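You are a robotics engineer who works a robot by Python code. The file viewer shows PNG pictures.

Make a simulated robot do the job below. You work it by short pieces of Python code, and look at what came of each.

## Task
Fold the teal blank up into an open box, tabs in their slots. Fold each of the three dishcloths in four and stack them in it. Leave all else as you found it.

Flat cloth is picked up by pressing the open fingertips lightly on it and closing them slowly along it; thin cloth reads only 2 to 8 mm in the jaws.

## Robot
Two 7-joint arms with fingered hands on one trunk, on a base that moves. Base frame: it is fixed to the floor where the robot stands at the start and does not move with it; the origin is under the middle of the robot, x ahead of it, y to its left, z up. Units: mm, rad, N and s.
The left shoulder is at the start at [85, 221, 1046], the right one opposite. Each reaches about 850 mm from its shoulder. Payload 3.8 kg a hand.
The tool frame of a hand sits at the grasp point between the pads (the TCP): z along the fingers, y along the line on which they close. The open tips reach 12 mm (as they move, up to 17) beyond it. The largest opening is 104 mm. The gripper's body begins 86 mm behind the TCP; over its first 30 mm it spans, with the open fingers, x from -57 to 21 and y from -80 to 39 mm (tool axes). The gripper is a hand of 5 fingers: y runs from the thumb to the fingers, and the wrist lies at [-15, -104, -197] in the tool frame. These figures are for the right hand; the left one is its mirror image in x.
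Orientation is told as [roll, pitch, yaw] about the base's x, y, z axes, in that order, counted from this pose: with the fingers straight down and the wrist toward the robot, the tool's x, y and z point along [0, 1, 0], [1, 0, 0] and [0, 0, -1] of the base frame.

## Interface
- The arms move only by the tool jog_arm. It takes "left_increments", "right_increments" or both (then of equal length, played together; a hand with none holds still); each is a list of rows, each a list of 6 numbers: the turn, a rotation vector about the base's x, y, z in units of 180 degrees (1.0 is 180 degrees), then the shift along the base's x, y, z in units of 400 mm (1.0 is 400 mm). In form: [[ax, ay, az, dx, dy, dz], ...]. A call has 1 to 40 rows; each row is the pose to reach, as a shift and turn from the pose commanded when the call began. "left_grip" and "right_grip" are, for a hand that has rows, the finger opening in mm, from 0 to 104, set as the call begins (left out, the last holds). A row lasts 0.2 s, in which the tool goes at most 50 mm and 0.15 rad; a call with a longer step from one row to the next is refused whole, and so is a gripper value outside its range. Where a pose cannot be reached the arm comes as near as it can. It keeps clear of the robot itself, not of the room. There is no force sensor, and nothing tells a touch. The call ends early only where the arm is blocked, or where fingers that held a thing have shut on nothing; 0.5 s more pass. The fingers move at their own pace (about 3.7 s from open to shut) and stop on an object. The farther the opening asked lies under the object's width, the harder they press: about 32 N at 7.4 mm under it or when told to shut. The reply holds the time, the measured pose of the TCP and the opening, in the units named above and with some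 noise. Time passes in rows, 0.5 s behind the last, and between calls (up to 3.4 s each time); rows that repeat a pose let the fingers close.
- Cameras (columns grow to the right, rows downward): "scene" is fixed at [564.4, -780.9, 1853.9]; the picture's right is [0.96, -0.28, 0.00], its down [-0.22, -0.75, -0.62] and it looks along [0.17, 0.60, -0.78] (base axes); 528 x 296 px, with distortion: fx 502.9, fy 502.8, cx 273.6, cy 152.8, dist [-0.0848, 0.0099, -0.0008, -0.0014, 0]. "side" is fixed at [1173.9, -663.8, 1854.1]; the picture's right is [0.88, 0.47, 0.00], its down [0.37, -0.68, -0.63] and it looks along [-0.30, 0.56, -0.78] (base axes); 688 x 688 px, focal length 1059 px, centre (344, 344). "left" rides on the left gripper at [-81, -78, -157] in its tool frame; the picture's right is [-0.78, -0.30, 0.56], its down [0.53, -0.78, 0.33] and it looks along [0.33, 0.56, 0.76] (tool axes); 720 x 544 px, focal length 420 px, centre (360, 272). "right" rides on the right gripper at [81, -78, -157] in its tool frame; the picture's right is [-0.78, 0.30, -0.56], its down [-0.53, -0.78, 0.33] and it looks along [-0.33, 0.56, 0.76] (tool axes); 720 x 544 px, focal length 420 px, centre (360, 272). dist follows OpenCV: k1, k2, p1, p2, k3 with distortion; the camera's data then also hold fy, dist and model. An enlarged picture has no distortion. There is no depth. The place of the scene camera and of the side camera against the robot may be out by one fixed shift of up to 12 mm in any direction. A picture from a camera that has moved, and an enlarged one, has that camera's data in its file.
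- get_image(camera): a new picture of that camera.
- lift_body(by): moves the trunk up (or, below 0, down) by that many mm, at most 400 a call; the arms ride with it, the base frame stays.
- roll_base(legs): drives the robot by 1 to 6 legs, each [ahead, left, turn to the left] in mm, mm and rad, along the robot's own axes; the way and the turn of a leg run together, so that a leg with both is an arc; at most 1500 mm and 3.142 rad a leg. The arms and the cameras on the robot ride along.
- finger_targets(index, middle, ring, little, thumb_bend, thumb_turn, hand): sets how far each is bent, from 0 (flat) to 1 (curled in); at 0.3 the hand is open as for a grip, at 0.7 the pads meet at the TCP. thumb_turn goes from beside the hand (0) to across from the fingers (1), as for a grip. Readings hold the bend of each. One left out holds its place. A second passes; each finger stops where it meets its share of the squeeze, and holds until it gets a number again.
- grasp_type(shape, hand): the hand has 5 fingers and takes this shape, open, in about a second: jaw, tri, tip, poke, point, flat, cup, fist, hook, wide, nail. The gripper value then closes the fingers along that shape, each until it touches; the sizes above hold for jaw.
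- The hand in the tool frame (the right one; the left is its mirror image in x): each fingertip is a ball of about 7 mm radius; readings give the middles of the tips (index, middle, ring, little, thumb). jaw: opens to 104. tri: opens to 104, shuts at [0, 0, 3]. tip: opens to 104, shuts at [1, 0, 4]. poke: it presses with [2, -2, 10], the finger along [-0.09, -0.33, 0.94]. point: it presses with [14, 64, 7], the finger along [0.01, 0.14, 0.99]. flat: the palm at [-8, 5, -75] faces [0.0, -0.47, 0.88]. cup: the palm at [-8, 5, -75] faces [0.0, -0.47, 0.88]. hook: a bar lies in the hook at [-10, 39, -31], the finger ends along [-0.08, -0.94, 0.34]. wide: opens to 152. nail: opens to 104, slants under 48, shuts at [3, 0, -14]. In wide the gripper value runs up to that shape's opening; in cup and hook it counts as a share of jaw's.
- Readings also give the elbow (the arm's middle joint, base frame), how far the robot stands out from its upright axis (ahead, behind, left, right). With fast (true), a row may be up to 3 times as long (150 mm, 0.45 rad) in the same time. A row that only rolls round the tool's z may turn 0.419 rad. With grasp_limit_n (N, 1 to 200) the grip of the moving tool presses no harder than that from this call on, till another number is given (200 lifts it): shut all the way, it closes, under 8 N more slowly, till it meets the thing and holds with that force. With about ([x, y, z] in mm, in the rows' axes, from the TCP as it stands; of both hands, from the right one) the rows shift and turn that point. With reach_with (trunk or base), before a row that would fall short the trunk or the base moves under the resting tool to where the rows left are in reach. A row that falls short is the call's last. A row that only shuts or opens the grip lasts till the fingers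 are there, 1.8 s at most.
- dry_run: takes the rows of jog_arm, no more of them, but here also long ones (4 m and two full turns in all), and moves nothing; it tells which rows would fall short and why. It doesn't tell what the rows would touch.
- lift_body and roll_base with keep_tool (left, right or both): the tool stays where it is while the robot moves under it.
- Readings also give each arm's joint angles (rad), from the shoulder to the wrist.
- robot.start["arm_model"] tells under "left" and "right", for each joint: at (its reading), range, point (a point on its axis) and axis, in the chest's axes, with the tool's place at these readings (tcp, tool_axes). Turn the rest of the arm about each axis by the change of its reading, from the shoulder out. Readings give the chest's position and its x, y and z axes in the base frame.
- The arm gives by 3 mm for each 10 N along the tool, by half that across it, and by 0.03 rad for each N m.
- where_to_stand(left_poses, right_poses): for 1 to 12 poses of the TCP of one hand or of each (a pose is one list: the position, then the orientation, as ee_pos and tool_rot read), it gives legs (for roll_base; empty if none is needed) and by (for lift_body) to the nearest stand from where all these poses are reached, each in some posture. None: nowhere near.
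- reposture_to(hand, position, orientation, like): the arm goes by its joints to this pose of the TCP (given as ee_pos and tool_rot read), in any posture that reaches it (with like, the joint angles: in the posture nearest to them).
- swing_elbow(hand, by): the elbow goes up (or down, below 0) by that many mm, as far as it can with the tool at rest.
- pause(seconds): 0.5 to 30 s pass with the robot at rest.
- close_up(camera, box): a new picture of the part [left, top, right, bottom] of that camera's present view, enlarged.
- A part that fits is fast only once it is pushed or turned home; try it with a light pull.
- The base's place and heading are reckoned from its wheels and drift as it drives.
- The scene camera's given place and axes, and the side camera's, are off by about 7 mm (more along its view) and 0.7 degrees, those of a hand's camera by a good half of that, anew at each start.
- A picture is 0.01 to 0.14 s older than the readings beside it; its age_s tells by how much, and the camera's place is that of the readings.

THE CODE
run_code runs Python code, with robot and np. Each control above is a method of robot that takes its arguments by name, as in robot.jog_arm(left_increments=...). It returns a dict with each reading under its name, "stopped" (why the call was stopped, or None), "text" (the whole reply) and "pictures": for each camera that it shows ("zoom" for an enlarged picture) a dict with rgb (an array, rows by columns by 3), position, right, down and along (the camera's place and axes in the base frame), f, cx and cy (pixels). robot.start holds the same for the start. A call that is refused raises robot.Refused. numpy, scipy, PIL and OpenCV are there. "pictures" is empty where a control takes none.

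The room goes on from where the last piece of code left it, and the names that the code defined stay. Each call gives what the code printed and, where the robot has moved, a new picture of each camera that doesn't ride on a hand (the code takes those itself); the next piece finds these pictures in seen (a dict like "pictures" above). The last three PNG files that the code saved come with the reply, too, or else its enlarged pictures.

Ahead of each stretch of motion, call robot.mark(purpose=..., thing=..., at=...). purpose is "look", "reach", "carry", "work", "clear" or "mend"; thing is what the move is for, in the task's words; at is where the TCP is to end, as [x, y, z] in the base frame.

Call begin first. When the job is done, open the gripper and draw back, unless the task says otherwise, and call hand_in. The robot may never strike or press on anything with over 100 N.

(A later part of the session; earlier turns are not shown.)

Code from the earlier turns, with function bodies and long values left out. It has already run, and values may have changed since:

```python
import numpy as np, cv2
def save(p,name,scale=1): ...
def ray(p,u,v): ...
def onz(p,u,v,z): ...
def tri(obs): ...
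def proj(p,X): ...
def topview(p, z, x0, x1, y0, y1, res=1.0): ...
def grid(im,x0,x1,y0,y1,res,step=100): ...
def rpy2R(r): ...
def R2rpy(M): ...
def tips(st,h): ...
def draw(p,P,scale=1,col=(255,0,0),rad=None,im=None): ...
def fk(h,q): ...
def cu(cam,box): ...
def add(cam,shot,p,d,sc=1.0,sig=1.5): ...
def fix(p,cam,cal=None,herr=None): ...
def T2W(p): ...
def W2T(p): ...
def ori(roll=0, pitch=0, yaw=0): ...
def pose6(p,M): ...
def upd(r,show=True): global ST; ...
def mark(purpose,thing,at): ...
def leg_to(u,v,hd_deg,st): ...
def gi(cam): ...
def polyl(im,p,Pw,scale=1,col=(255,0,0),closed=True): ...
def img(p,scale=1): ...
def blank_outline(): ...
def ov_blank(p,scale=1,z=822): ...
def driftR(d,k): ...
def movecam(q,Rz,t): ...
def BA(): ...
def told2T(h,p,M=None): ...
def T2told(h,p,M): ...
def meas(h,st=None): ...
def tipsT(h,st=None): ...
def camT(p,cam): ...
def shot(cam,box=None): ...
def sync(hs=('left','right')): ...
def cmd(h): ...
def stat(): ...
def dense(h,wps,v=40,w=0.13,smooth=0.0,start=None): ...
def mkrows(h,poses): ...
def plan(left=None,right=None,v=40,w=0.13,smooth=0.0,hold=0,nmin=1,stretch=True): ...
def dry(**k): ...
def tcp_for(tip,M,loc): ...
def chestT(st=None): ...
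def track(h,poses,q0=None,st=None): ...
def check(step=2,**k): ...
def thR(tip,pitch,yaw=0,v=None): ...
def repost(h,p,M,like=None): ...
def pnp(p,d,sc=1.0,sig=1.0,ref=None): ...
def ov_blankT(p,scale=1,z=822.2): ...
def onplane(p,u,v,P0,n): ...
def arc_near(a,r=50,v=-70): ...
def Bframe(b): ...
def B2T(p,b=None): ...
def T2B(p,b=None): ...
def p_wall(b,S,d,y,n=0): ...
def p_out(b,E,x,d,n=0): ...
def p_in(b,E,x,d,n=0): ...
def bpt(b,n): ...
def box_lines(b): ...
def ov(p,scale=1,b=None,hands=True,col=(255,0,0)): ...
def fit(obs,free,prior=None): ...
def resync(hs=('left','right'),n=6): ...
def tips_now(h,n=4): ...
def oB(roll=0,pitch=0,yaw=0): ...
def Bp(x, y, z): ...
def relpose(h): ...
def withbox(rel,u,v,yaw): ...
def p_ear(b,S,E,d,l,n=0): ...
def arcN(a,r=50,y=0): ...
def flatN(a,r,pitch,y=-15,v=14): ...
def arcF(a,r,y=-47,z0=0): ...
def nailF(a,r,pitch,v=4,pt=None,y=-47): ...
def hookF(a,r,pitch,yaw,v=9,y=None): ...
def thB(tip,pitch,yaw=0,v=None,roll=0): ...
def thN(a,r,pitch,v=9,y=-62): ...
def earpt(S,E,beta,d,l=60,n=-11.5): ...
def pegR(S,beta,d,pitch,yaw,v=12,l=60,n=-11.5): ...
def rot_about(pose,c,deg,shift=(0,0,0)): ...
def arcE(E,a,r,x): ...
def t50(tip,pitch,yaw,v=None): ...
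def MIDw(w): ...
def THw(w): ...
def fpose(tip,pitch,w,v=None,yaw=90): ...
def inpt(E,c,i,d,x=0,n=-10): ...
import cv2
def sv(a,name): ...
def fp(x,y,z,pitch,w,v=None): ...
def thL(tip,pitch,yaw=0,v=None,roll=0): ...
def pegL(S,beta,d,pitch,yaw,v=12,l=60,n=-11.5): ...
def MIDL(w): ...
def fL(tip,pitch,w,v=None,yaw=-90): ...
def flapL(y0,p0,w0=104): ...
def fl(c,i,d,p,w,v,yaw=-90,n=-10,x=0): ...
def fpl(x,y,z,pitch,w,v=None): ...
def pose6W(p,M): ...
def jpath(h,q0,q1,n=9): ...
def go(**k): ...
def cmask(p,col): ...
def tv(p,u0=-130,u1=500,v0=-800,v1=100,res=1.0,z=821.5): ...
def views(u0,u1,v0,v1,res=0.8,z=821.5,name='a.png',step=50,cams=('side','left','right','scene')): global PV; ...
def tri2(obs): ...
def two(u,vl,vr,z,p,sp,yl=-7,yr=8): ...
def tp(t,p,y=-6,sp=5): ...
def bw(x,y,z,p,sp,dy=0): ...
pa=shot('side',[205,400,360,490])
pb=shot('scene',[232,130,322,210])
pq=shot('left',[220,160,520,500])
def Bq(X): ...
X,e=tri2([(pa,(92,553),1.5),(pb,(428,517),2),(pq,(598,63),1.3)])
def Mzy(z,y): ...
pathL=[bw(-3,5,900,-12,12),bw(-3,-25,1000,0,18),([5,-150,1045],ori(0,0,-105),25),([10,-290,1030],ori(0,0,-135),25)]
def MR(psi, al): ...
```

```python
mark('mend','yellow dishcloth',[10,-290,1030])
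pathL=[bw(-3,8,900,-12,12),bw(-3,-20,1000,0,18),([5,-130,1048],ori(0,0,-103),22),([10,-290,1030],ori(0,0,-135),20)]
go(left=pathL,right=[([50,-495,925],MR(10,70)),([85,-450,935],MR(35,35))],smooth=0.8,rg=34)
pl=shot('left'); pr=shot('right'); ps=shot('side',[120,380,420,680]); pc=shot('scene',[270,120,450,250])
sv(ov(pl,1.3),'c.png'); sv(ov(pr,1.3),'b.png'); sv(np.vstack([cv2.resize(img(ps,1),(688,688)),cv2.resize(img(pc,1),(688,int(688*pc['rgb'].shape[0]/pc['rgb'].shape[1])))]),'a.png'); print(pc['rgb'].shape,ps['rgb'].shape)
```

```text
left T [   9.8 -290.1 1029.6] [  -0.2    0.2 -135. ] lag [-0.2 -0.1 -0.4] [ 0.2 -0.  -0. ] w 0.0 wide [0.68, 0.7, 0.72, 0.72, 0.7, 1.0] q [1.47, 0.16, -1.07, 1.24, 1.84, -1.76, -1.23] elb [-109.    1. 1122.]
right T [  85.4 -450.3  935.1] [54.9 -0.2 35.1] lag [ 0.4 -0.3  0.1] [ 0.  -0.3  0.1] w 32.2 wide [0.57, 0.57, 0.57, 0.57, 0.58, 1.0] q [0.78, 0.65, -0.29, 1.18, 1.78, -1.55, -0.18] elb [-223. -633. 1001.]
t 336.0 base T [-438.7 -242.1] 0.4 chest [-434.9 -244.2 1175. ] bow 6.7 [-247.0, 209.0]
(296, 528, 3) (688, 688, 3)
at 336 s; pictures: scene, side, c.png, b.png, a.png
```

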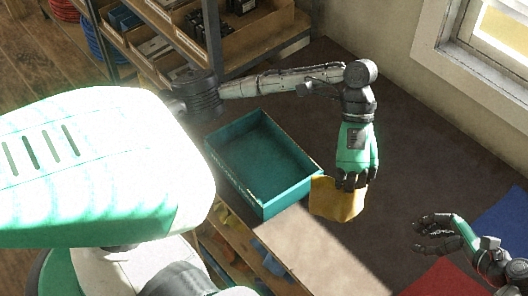

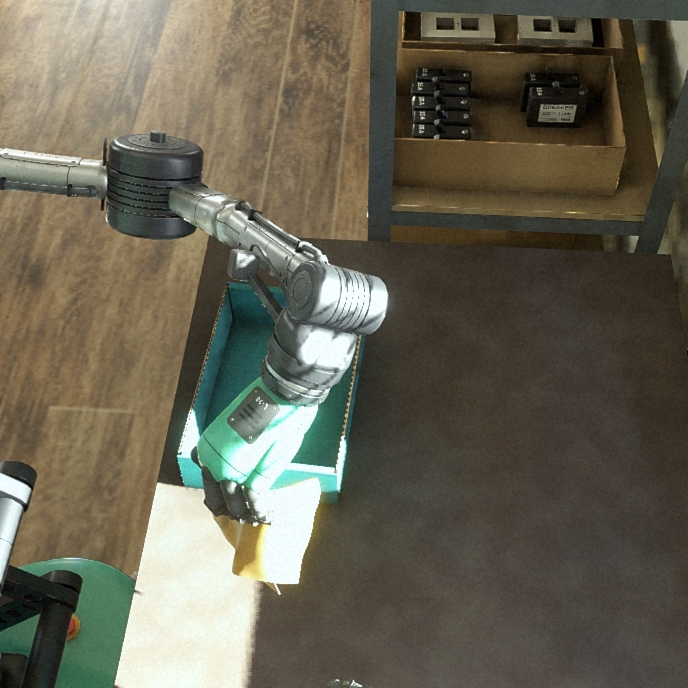

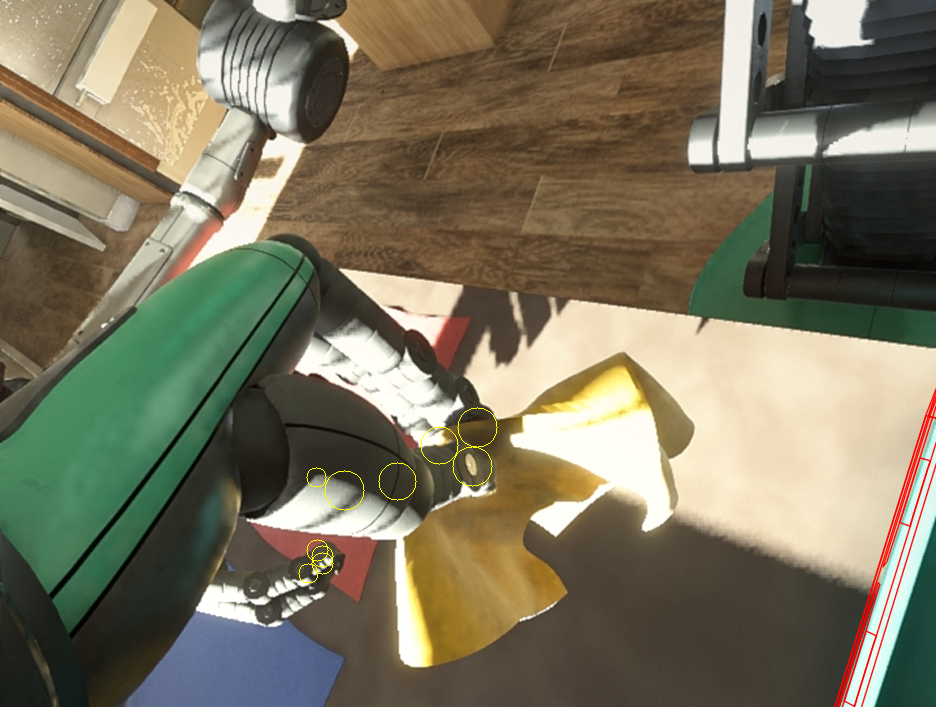

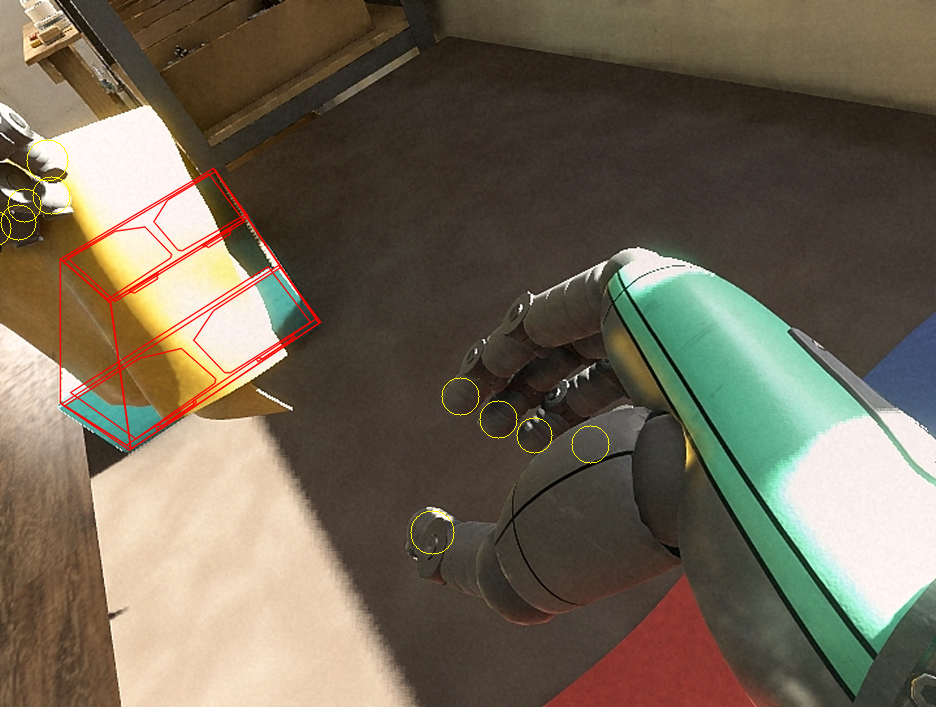

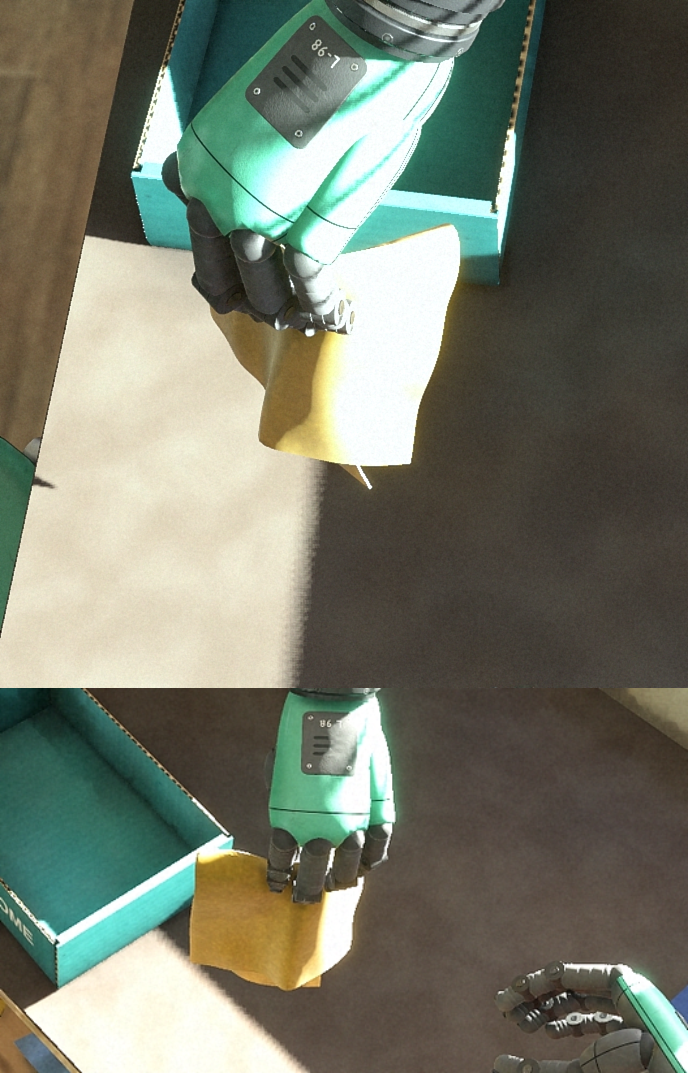

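```python
pr=shot('right',[40,60,300,340]); ps=shot('side',[200,460,350,610]); pc=shot('scene',[295,160,385,235]); pl=shot('left',[270,250,560,530])
sv(img(pr,1.4),'a.png'); sv(img(ps,1.2),'b.png'); sv(img(pc,1.8),'c.png')
```

```text
at 337 s; pictures: a.png, b.png, c.png
```

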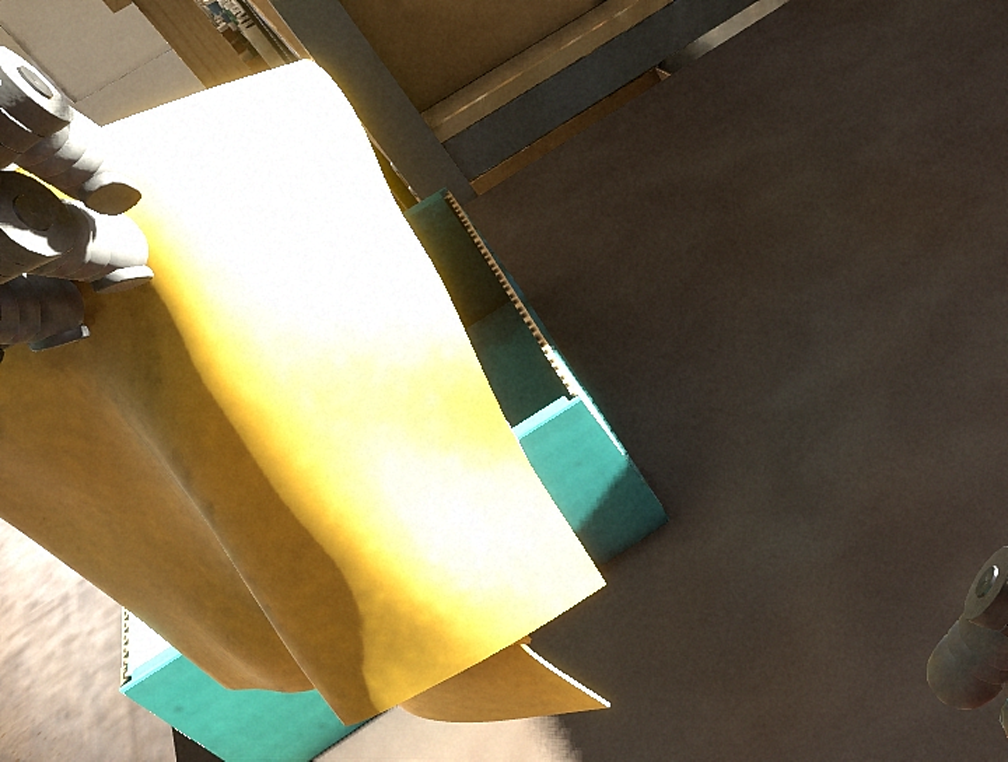

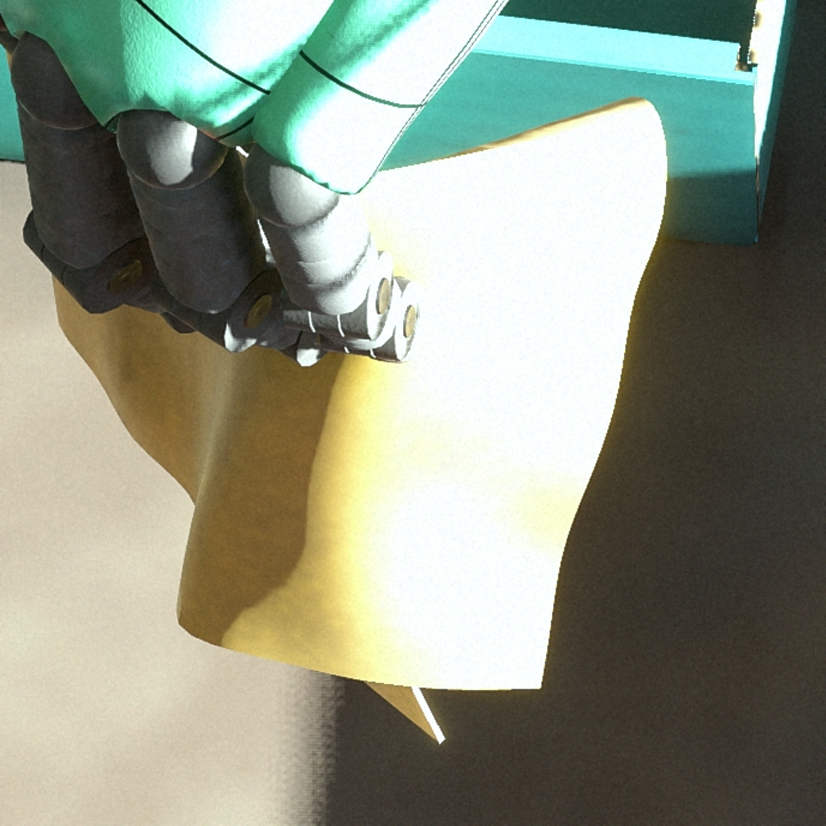

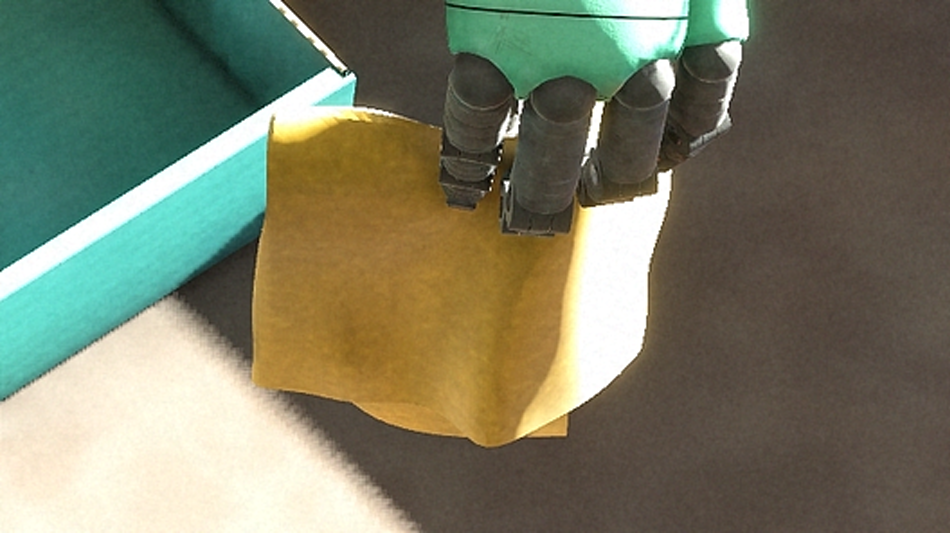

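```python
print('outer corner',tri2([(pr,(606,584),1.4),(ps,(541,688),1.2),(pc,(643,352),1.8)]))
print('outer corner rs',tri2([(pr,(606,584),1.4),(ps,(541,688),1.2)]))
print('inner-left corner',tri2([(pr,(610,706),1.4),(ps,(443,742),1.2),(pc,(567,437),1.8)]))
print('pleat bottom',tri2([(pr,(345,724),1.4),(ps,(183,627),1.2),(pc,(490,446),1.8)]))
print('ridge far end',tri2([(pr,(312,60),1.4),(ps,(648,100),1.2)]))
pL=shot('left')
print('inner-left corner (left cam)',tri2([(pr,(610,706),1.4),(pL,(553,537),1.3)]))
for z in (890,900,910,920): print(z,onz(pL,567/1.3,593/1.3,z).round())
sv(img(pl,1.4),'a.png')
# stereo of the far edge: epipolar match between right and side
def edge3(pa,sa,ptsA,pb,sb,ptsB):
    B=np.array(ptsB,float); t=np.linspace(0,len(B)-1,200); Bi=np.c_[np.interp(t,range(len(B)),B[:,0]),np.interp(t,range(len(B)),B[:,1])]
    for a in ptsA:
        r=[tri2([(pa,a,sa),(pb,b,sb)]) for b in Bi]; i=int(np.argmin([x[1][0] for x in r])); print(a,r[i])
edge3(pr,1.4,[(560,507),(513,430),(467,335),(410,215)],ps,1.2,[(541,688),(560,560),(590,480),(620,375),(635,300),(662,225),(665,150)])
```

```text
outer corner (array([  58.2, -325.2,  920.1]), [0.6, 0.6, 0.5])
outer corner rs (array([  57.9, -323.8,  918.4]), [0.2, 0.2])
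inner-left corner (array([  38.1, -318.8,  883.3]), [0.4, 0.5, 0.3])
pleat bottom (array([  -4.8, -321.3,  928.5]), [0.8, 0.4, 0.4])
ridge far end (array([  77.5, -272.2, 1030.2]), [1.5, 1.5])
inner-left corner (left cam) (array([  40. , -314.8,  879.9]), [2.7, 2.7])
890 [  65. -292.  890.]
900 [  63. -288.  900.]
910 [  61. -284.  910.]
920 [  60. -280.  920.]
(560, 507) (array([  60.4, -305.4,  931.6]), [0.0, 0.0])
(513, 430) (array([  63.8, -318.2,  961.8]), [0.0, 0.0])
(467, 335) (array([  68.9, -316.9,  984.2]), [0.0, 0.0])
(410, 215) (array([  75.1, -291.2, 1001.1]), [0.0, 0.0])
at 337 s; pictures: a.png
```

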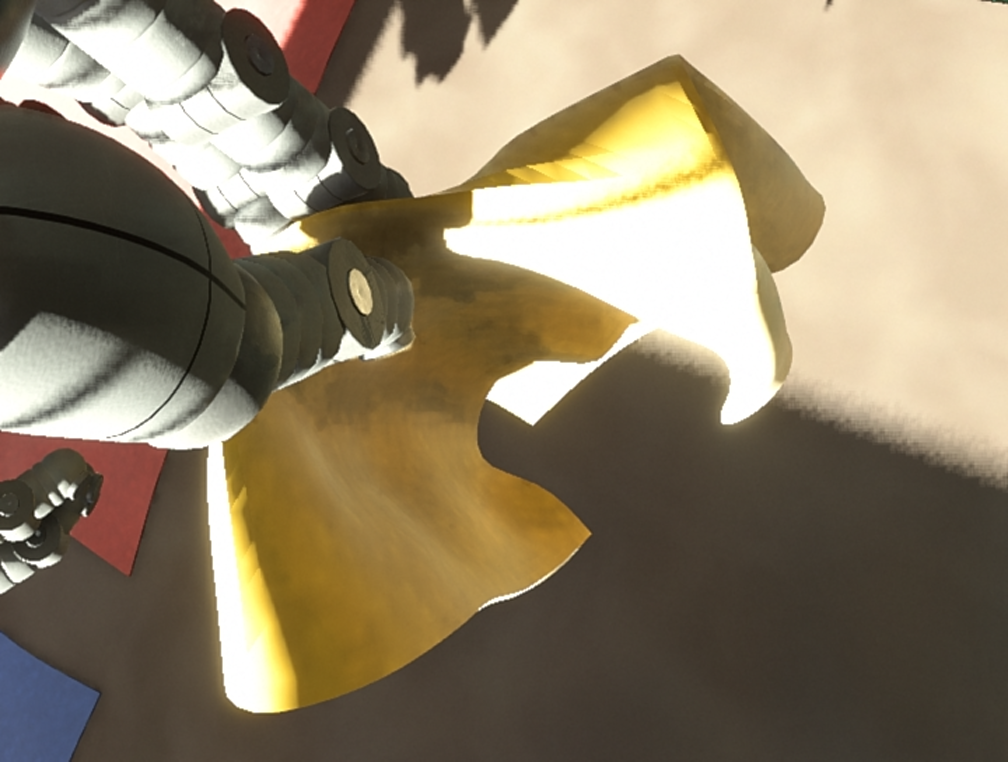

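```python
print('far edge'); edge3(pr,1.4,[(570,678),(527,647)],ps,1.2,[(443,742),(415,688),(395,650)])
print('bottom edge'); edge3(pr,1.4,[(540,718),(470,722),(405,709)],pc,1.8,[(567,437),(500,438),(440,433),(390,422),(352,403)])
print('bottom edge L'); edge3(pr,1.4,[(540,718),(470,722),(405,709)],pl,1.4,[(534,425),(597,364),(640,330),(660,325)])
print('far edge L'); edge3(pr,1.4,[(570,678),(527,647)],pl,1.4,[(534,425),(487,400),(460,385)])
C=np.array([38.5,-318.5,882.5]); Mg=MR(45,8)
T_=C+Mg@np.array([10,0,9]); print(T_)
check(step=3,right=[(T_-Mg[:,2]*50,Mg),(T_,Mg)],smooth=0.8)
```

```text
far edge
(570, 678) (array([  35.7, -318.7,  898.1]), [0.0, 0.0])
(527, 647) (array([  34.1, -321.1,  915.3]), [0.0, 0.0])
bottom edge
(540, 718) (array([  18.7, -293.4,  873.2]), [0.0, 0.0])
(470, 722) (array([   6.4, -294.5,  888.1]), [0.7, 0.7])
(405, 709) (array([   4.2, -317.9,  919.4]), [0.0, 0.0])
bottom edge L
(540, 718) (array([  21. , -305. ,  882.6]), [0.1, 0.1])
(470, 722) (array([   5.6, -293.4,  886.6]), [0.0, 0.0])
(405, 709) (array([  -1.8, -284.6,  896.2]), [3.0, 3.0])
far edge L
(570, 678) (array([  35.5, -317.5,  897.1]), [0.0, 0.0])
(527, 647) (array([  33.5, -317.5,  912.7]), [0.0, 0.0])
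[  31.2 -311.2  891.2]
right
  0 [  81. -427.  927.] [0.78, 0.59, -0.31, 1.13, 1.82, -1.57, -0.18] err 0.0 elb [-221. -613.  992.] d 556
  3 [  67. -358.  903.] [0.82, 0.38, -0.35, 0.85, 1.91, -1.67, -0.21] err 0.0 elb [-197. -557.  979.] d 590
  5 [  31. -311.  891.] [0.66, 0.35, -0.35, 1.06, 1.93, -1.58, -0.14] err 0.0 elb [-228. -549.  948.] d 565
at 337 s; pictures: none, as the robot has not moved
```

```python
Mg=MR(48,7); T_=C+Mg@np.array([13,0,11]); print(T_)
mark('reach','yellow dishcloth',T_)
go(right=[(T_-Mg[:,2]*55+[0,-6,4],Mg,30),(T_-Mg[:,2]*20,Mg,15),(T_,Mg,8)],smooth=0.6)
pr=shot('right'); sv(ov(shot('right',[200,200,480,480]),1.3),'a.png'); sv(ov(shot('left',[270,250,560,530]),1.3),'b.png'); sv(ov(shot('side',[200,500,350,650]),1.2),'c.png')
```

```text
[  29.2 -310.1  894.1]
left T [  10.2 -289.9 1030. ] [  -0.1    0.1 -134.9] lag [0.2 0.1 0. ] [0.2 0.  0.1] w 0.0 wide [0.68, 0.7, 0.72, 0.72, 0.7, 1.0] q [1.47, 0.16, -1.06, 1.24, 1.84, -1.76, -1.23] elb [-109.    0. 1123.]
right T [  29.2 -310.4  893.8] [82.9 -0.2 48.2] lag [ 0.  -0.2 -0.3] [ 0.1 -0.2  0.2] w 32.2 wide [0.57, 0.57, 0.57, 0.57, 0.58, 1.0] q [0.72, 0.33, -0.37, 0.98, 1.95, -1.64, -0.16] elb [-212. -548.  957.]
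t 339.8 base T [-438.6 -242. ] 0.4 chest [-435.2 -243.9 1175.3] bow 6.7 [-247.0, 209.0]
at 340 s; pictures: scene, side, a.png, b.png, c.png
```

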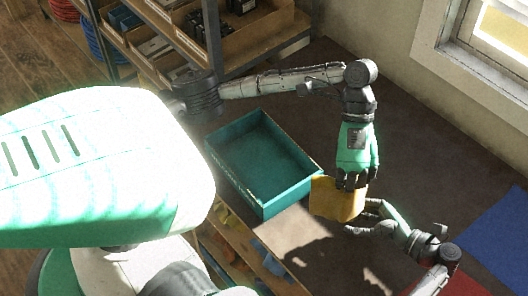

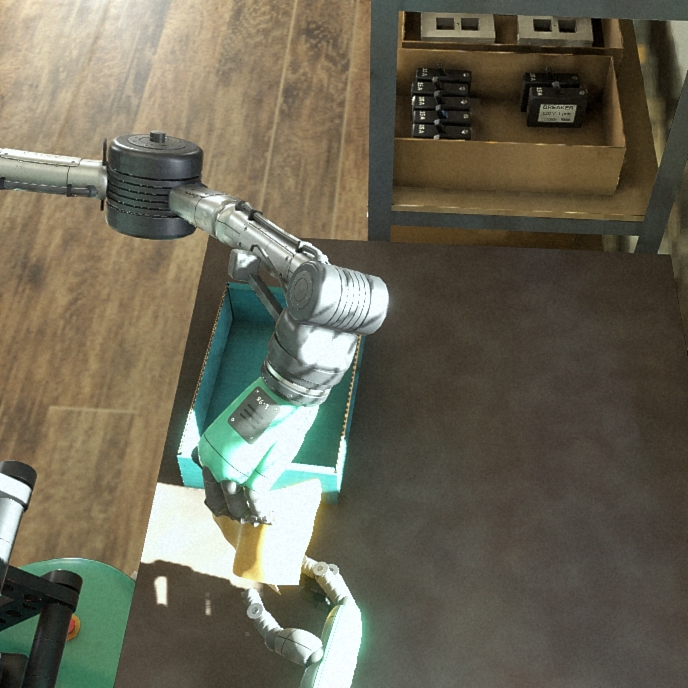

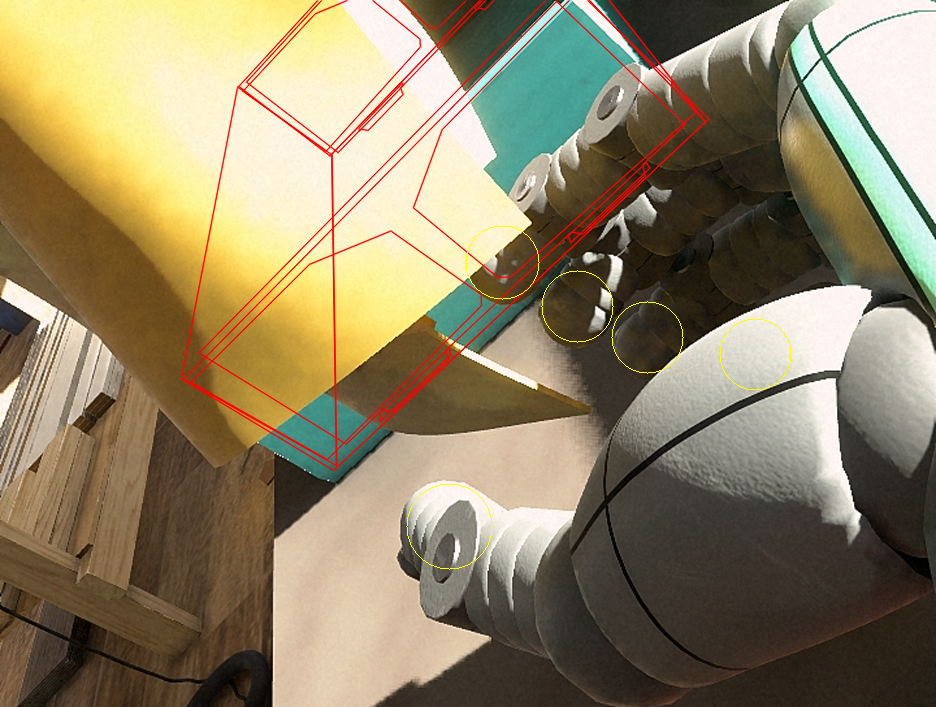

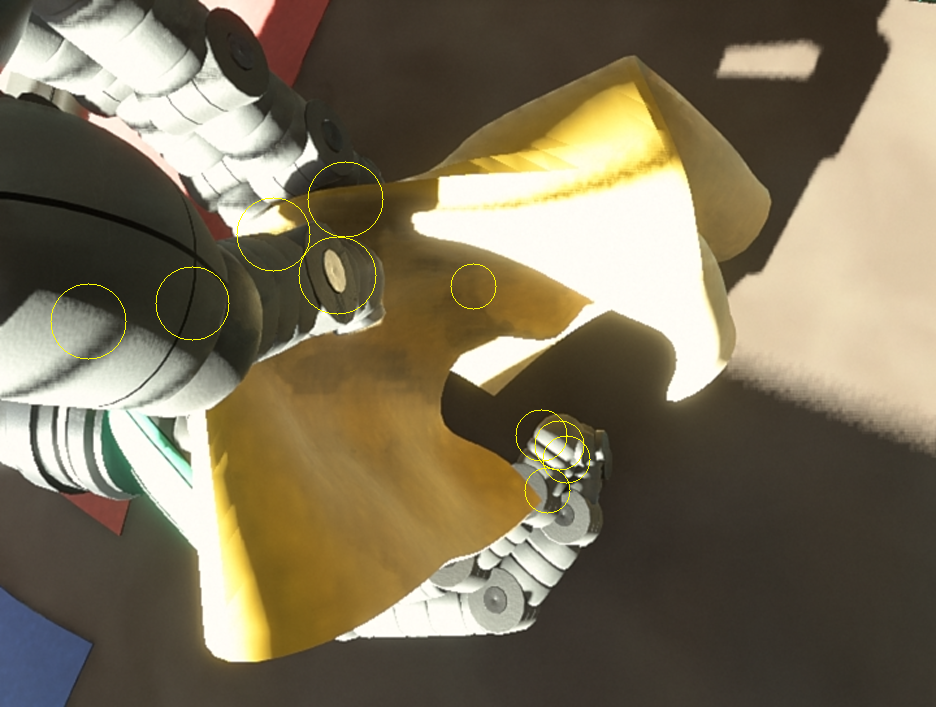

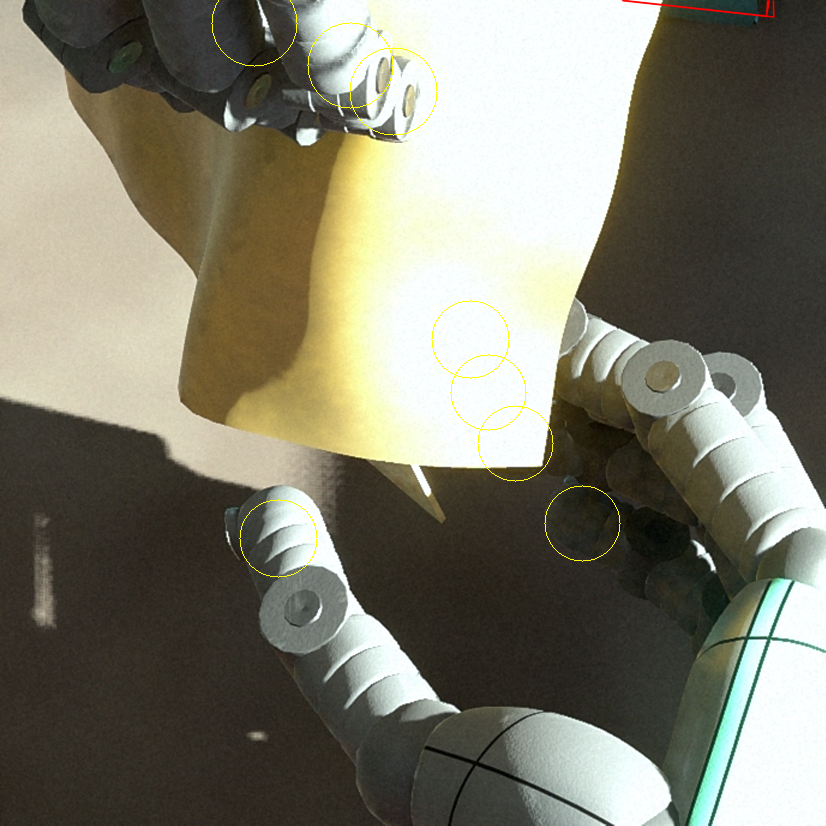

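```python
mark('mend','yellow dishcloth',[80,-392,995])
P,M=cmd('right')
go(right=[(P,M)],rg=0,nmin=6,show=False)
go(right=[([62,-365,925],MR(42,20),16),([80,-392,990],MR(28,42),16)],smooth=0.8)
sv(ov(shot('right'),1.3,hands=False),'a.png'); sv(img(shot('scene',[270,120,450,250]),1.6),'b.png')
for p_,M_ in [([130,-380,1190],ori(0,-45,10)),([150,-380,1190],ori(0,-55,15)),([150,-370,1190],ori(20,-45,25)),([120,-370,1190],MR(20,30))]:
    o=track('right',plan(right=[(p_,M_)])['right']); print(p_,o[-1][0].round(2),round(o[-1][1],1),o[-1][2].round(),round(o[-1][3]), min(x[2][1] for x in o).round())
```

```text
left T [  10.1 -290.2 1030.2] [  -0.1    0.1 -134.9] lag [ 0.1 -0.2  0.2] [0.2 0.  0.1] w 0.0 wide [0.68, 0.7, 0.72, 0.72, 0.7, 1.0] q [1.47, 0.16, -1.06, 1.24, 1.84, -1.76, -1.23] elb [-109.    0. 1123.]
right T [  79.6 -391.2  990.3] [48.   0.  27.9] lag [-0.4  0.8  0.3] [ 0.   0.  -0.1] w 0.0 wide [0.68, 0.72, 0.72, 0.72, 0.7, 1.0] q [0.74, 0.7, -0.31, 1.58, 1.64, -1.36, 0.17] elb [-237. -645. 1001.]
t 344.4 base T [-438.6 -242. ] 0.4 chest [-435.9 -244.1 1175.1] bow 6.6 [-247.0, 209.0]
[130, -380, 1190] [ 0.9  0.7 -0.5  2.2  0.4 -1.2  0.7] 0.0 [-209. -640. 1037.] 332 -664.0
[150, -380, 1190] [ 0.8  0.6 -0.3  2.2  0.3 -0.9  0.6] 0.0 [-231. -623.  994.] 341 -660.0
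[150, -370, 1190] [ 0.9  0.7 -0.2  1.9  1.2 -0.9  0.1] 0.0 [-216. -633. 1020.] 412 -645.0
[120, -370, 1190] [ 1.1  0.6 -0.3  1.4  1.7 -1.4  0.6] 0.0 [-171. -617. 1071.] 505 -638.0
at 345 s; pictures: scene, side, a.png, b.png
```

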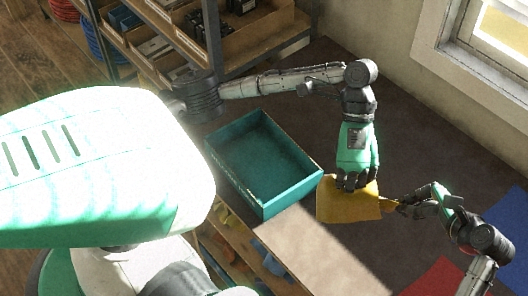

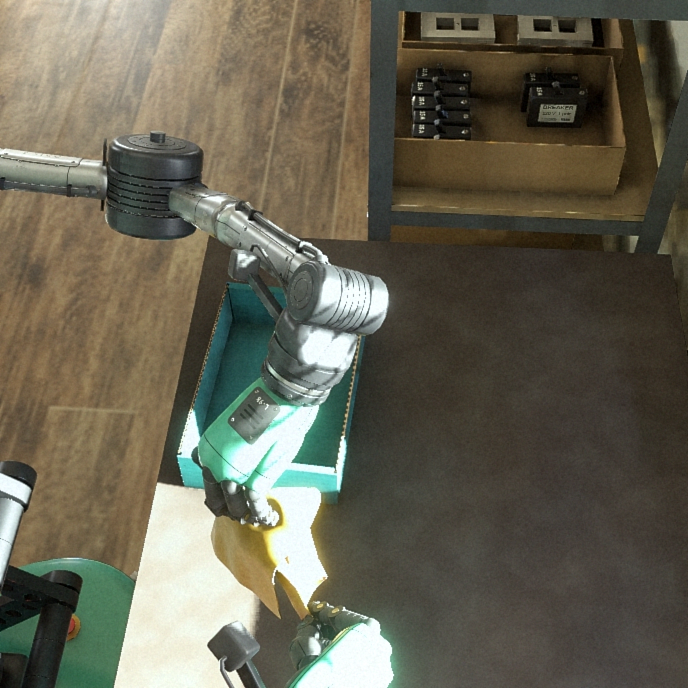

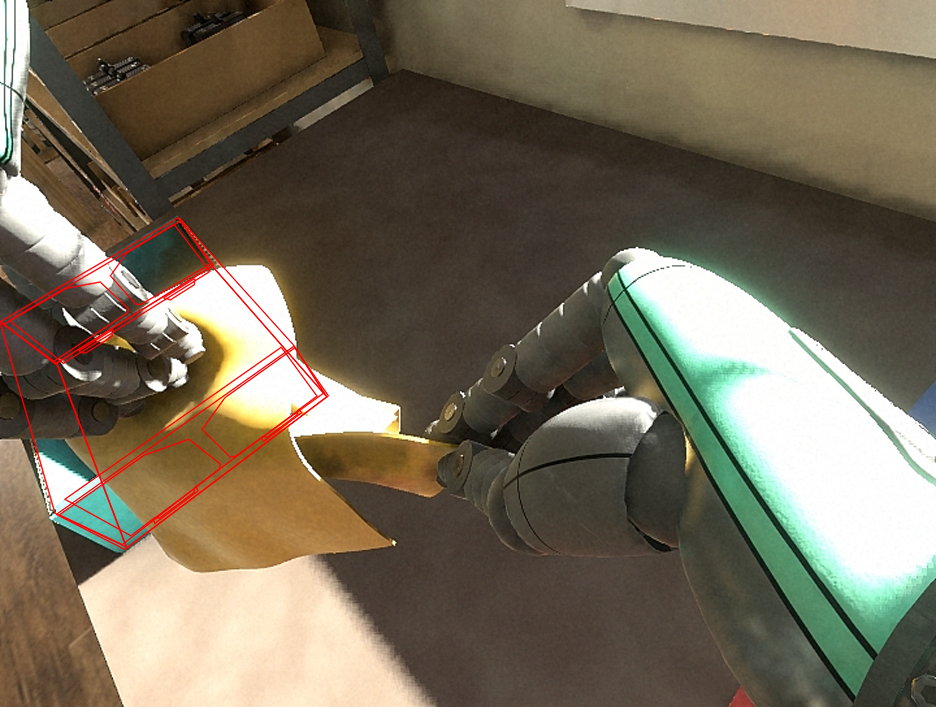

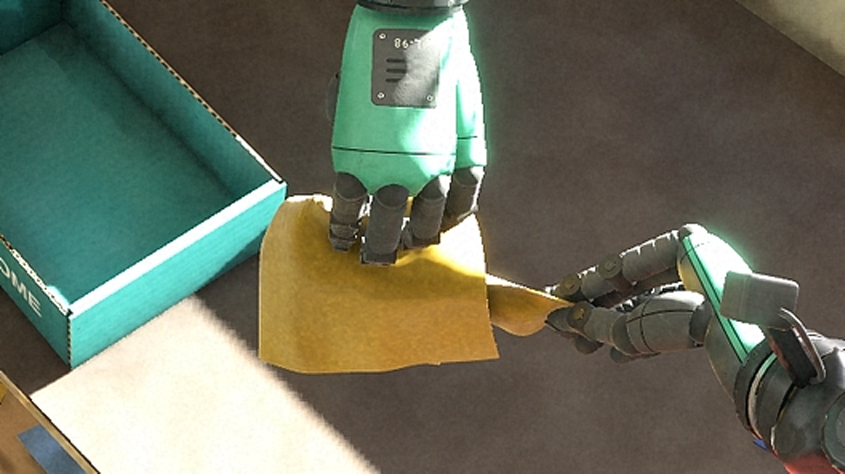

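```python
def ML(psi,al):
    s,c=np.sin(np.radians(psi)),np.cos(np.radians(psi)); a=np.radians(al)
    return Mzy([-s*np.cos(a),-c*np.cos(a),-np.sin(a)],[c,-s,0])
Lp=[([10,-290,1036],ori(0,0,-135),2),([15,-255,1075],ori(0,0,-120),25),([90,-190,1050],ML(55,60),30),([165,-185,1000],ML(15,30),30)]
Rp=[([81,-393,994],MR(28,42),1.3),([130,-400,1080],MR(24,50),20),([175,-370,1205],ori(10,-45,18),20)]
check(step=4,left=Lp,right=Rp,smooth=0.6)
mark('mend','yellow dishcloth',Rp[-1][0])
go(left=Lp,right=Rp,smooth=0.6,lg=34)
pl=shot('left'); pr=shot('right'); sv(ov(pl,1.3),'a.png'); sv(ov(pr,1.3),'b.png'); sv(img(shot('scene',[290,60,528,260]),2),'c.png')
```

```text
left
  0 [  10. -290. 1032.] [1.49, 0.17, -1.09, 1.23, 1.87, -1.76, -1.24] err 0.0 elb [-112.    9. 1127.] d 541
  4 [  15. -260. 1069.] [1.54, 0.32, -1.07, 1.36, 1.91, -1.68, -1.02] err 0.0 elb [-117.   52. 1142.] d 519
  8 [  43. -230. 1066.] [1.5, 0.43, -1.05, 1.33, 1.93, -1.56, -0.68] err 0.0 elb [-127.   83. 1134.] d 524
  12 [  74. -204. 1055.] [1.46, 0.53, -1.05, 1.32, 1.91, -1.43, -0.32] err 0.0 elb [-141.  111. 1125.] d 526
  16 [ 111. -189. 1036.] [1.36, 0.62, -1.03, 1.32, 1.92, -1.22, -0.01] err 0.0 elb [-158.  135. 1105.] d 526
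  20 [ 154. -186. 1007.] [1.19, 0.68, -0.99, 1.35, 1.95, -0.88, 0.24] err 0.0 elb [-182.  150. 1069.] d 521
  21 [ 165. -185. 1000.] [1.15, 0.69, -0.99, 1.36, 1.95, -0.79, 0.32] err 0.0 elb [-188.  153. 1061.] d 519
right
  0 [  80. -392.  991.] [0.73, 0.71, -0.3, 1.58, 1.65, -1.36, 0.16] err 0.0 elb [-242. -640. 1000.] d 478
  4 [  84. -393. 1000.] [0.76, 0.71, -0.31, 1.57, 1.64, -1.37, 0.18] err 0.0 elb [-237. -640. 1004.] d 480
  8 [ 112. -397. 1048.] [0.94, 0.69, -0.36, 1.52, 1.57, -1.43, 0.25] err 0.0 elb [-207. -634. 1033.] d 492
  12 [ 136. -396. 1097.] [1.05, 0.68, -0.39, 1.55, 1.45, -1.39, 0.29] err 0.0 elb [-192. -633. 1055.] d 485
  16 [ 153. -384. 1145.] [1.03, 0.72, -0.37, 1.77, 1.22, -1.18, 0.34] err 0.0 elb [-200. -641. 1053.] d 440
  20 [ 171. -373. 1193.] [1.01, 0.7, -0.39, 1.91, 0.89, -1.0, 0.4] err 0.0 elb [-200. -637. 1047.] d 407
  21 [ 175. -370. 1205.] [1.0, 0.69, -0.39, 1.94, 0.79, -0.96, 0.42] err 0.0 elb [-198. -633. 1044.] d 401
left T [ 166.  -184.7 1000. ] [-60.2  -0.2 -15. ] lag [1.  0.3 0. ] [-0.3 -0.1  0. ] w 35.0 wide [0.57, 0.57, 0.57, 0.57, 0.57, 1.0] q [1.11, 0.68, -0.93, 1.37, 1.89, -0.81, 0.34] elb [-186.  143. 1053.]
right T [ 175.8 -369.6 1205.5] [ 10.1 -45.1  17.7] lag [0.8 0.4 0.5] [ 0.1 -0.1 -0.2] w 0.0 wide [0.69, 0.72, 0.72, 0.72, 0.7, 1.0] q [1.02, 0.69, -0.4, 1.92, 0.79, -0.96, 0.42] elb [-193. -638. 1047.]
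t 350.0 base T [-438.6 -242. ] 0.4 chest [-435.4 -243.9 1175.1] bow 6.7 [-247.0, 209.0]
at 351 s; pictures: scene, side, a.png, b.png, c.png
```

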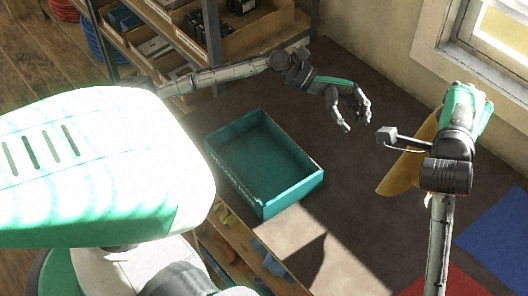

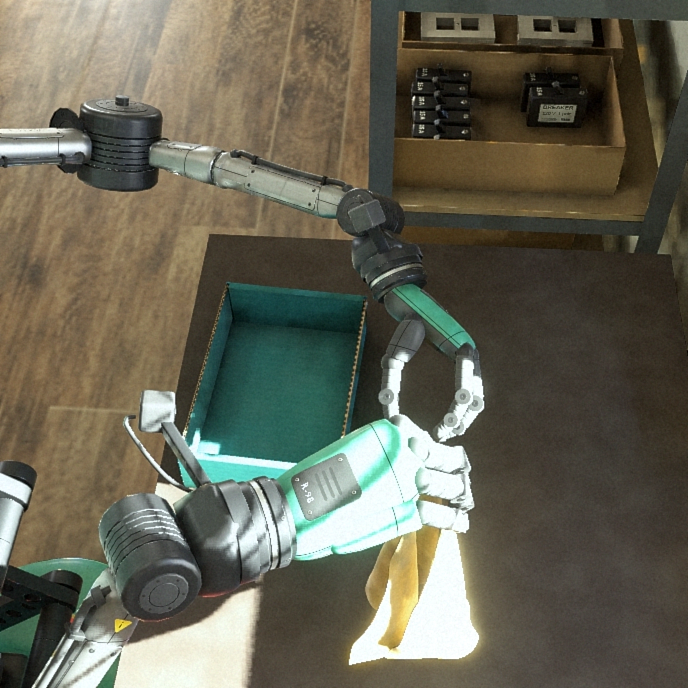

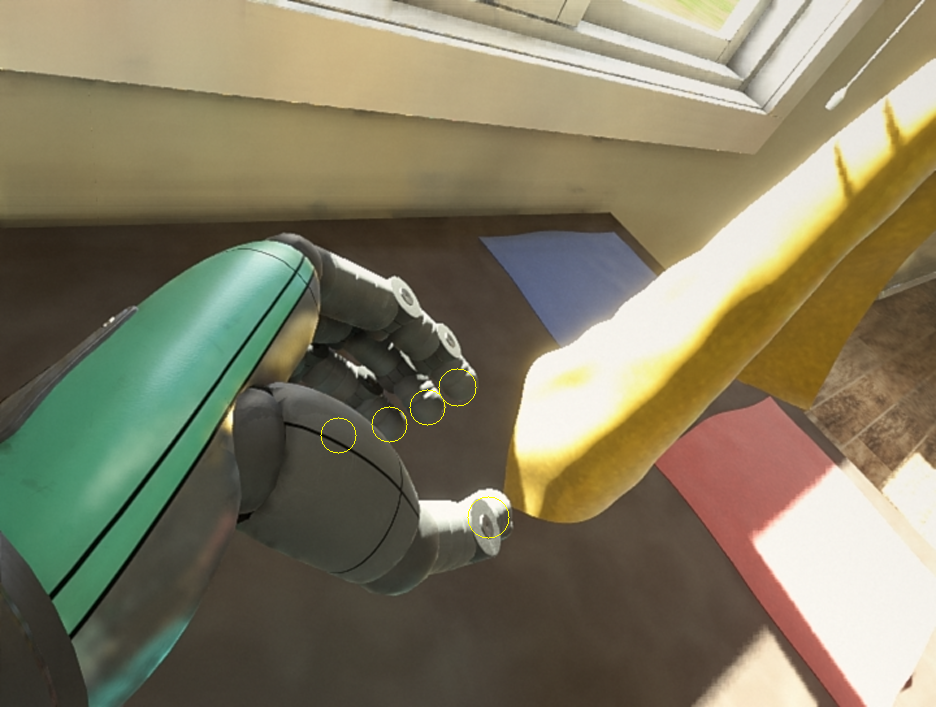

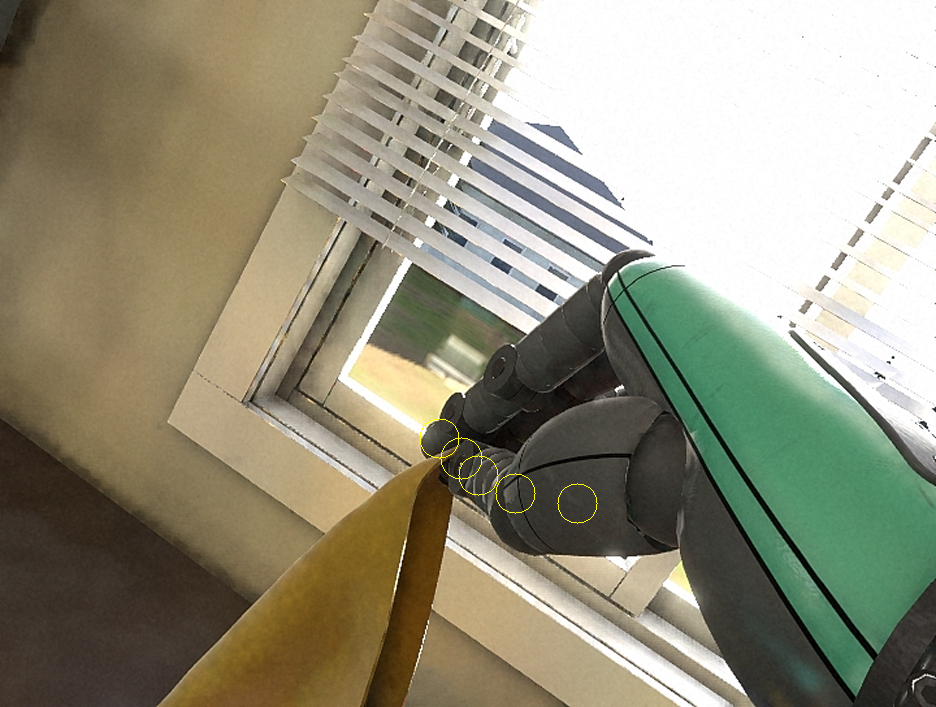

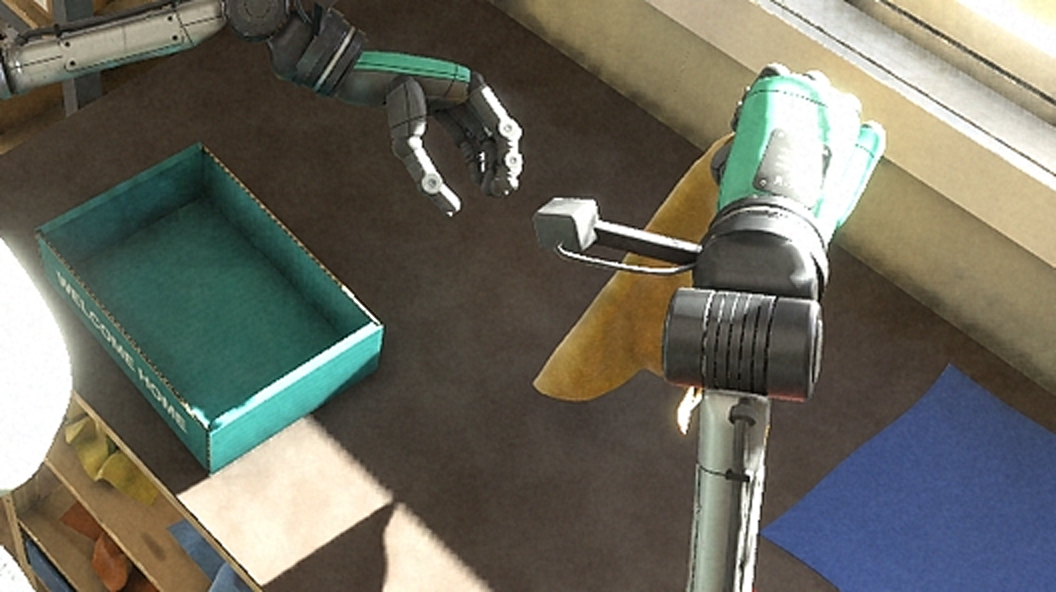

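```python
ps=shot('side',[330,510,500,680]); pl=shot('left',[380,40,720,420]); pr=shot('right',[100,330,400,544]); pc=shot('scene',[365,100,465,210])
sv(img(ps,1.3),'a.png'); sv(img(pl,1.4),'b.png'); sv(np.vstack([cv2.resize(img(pc,1),(720,404)),img(pr,1)]),'c.png')
```

```text
at 355 s; pictures: a.png, b.png, c.png
```

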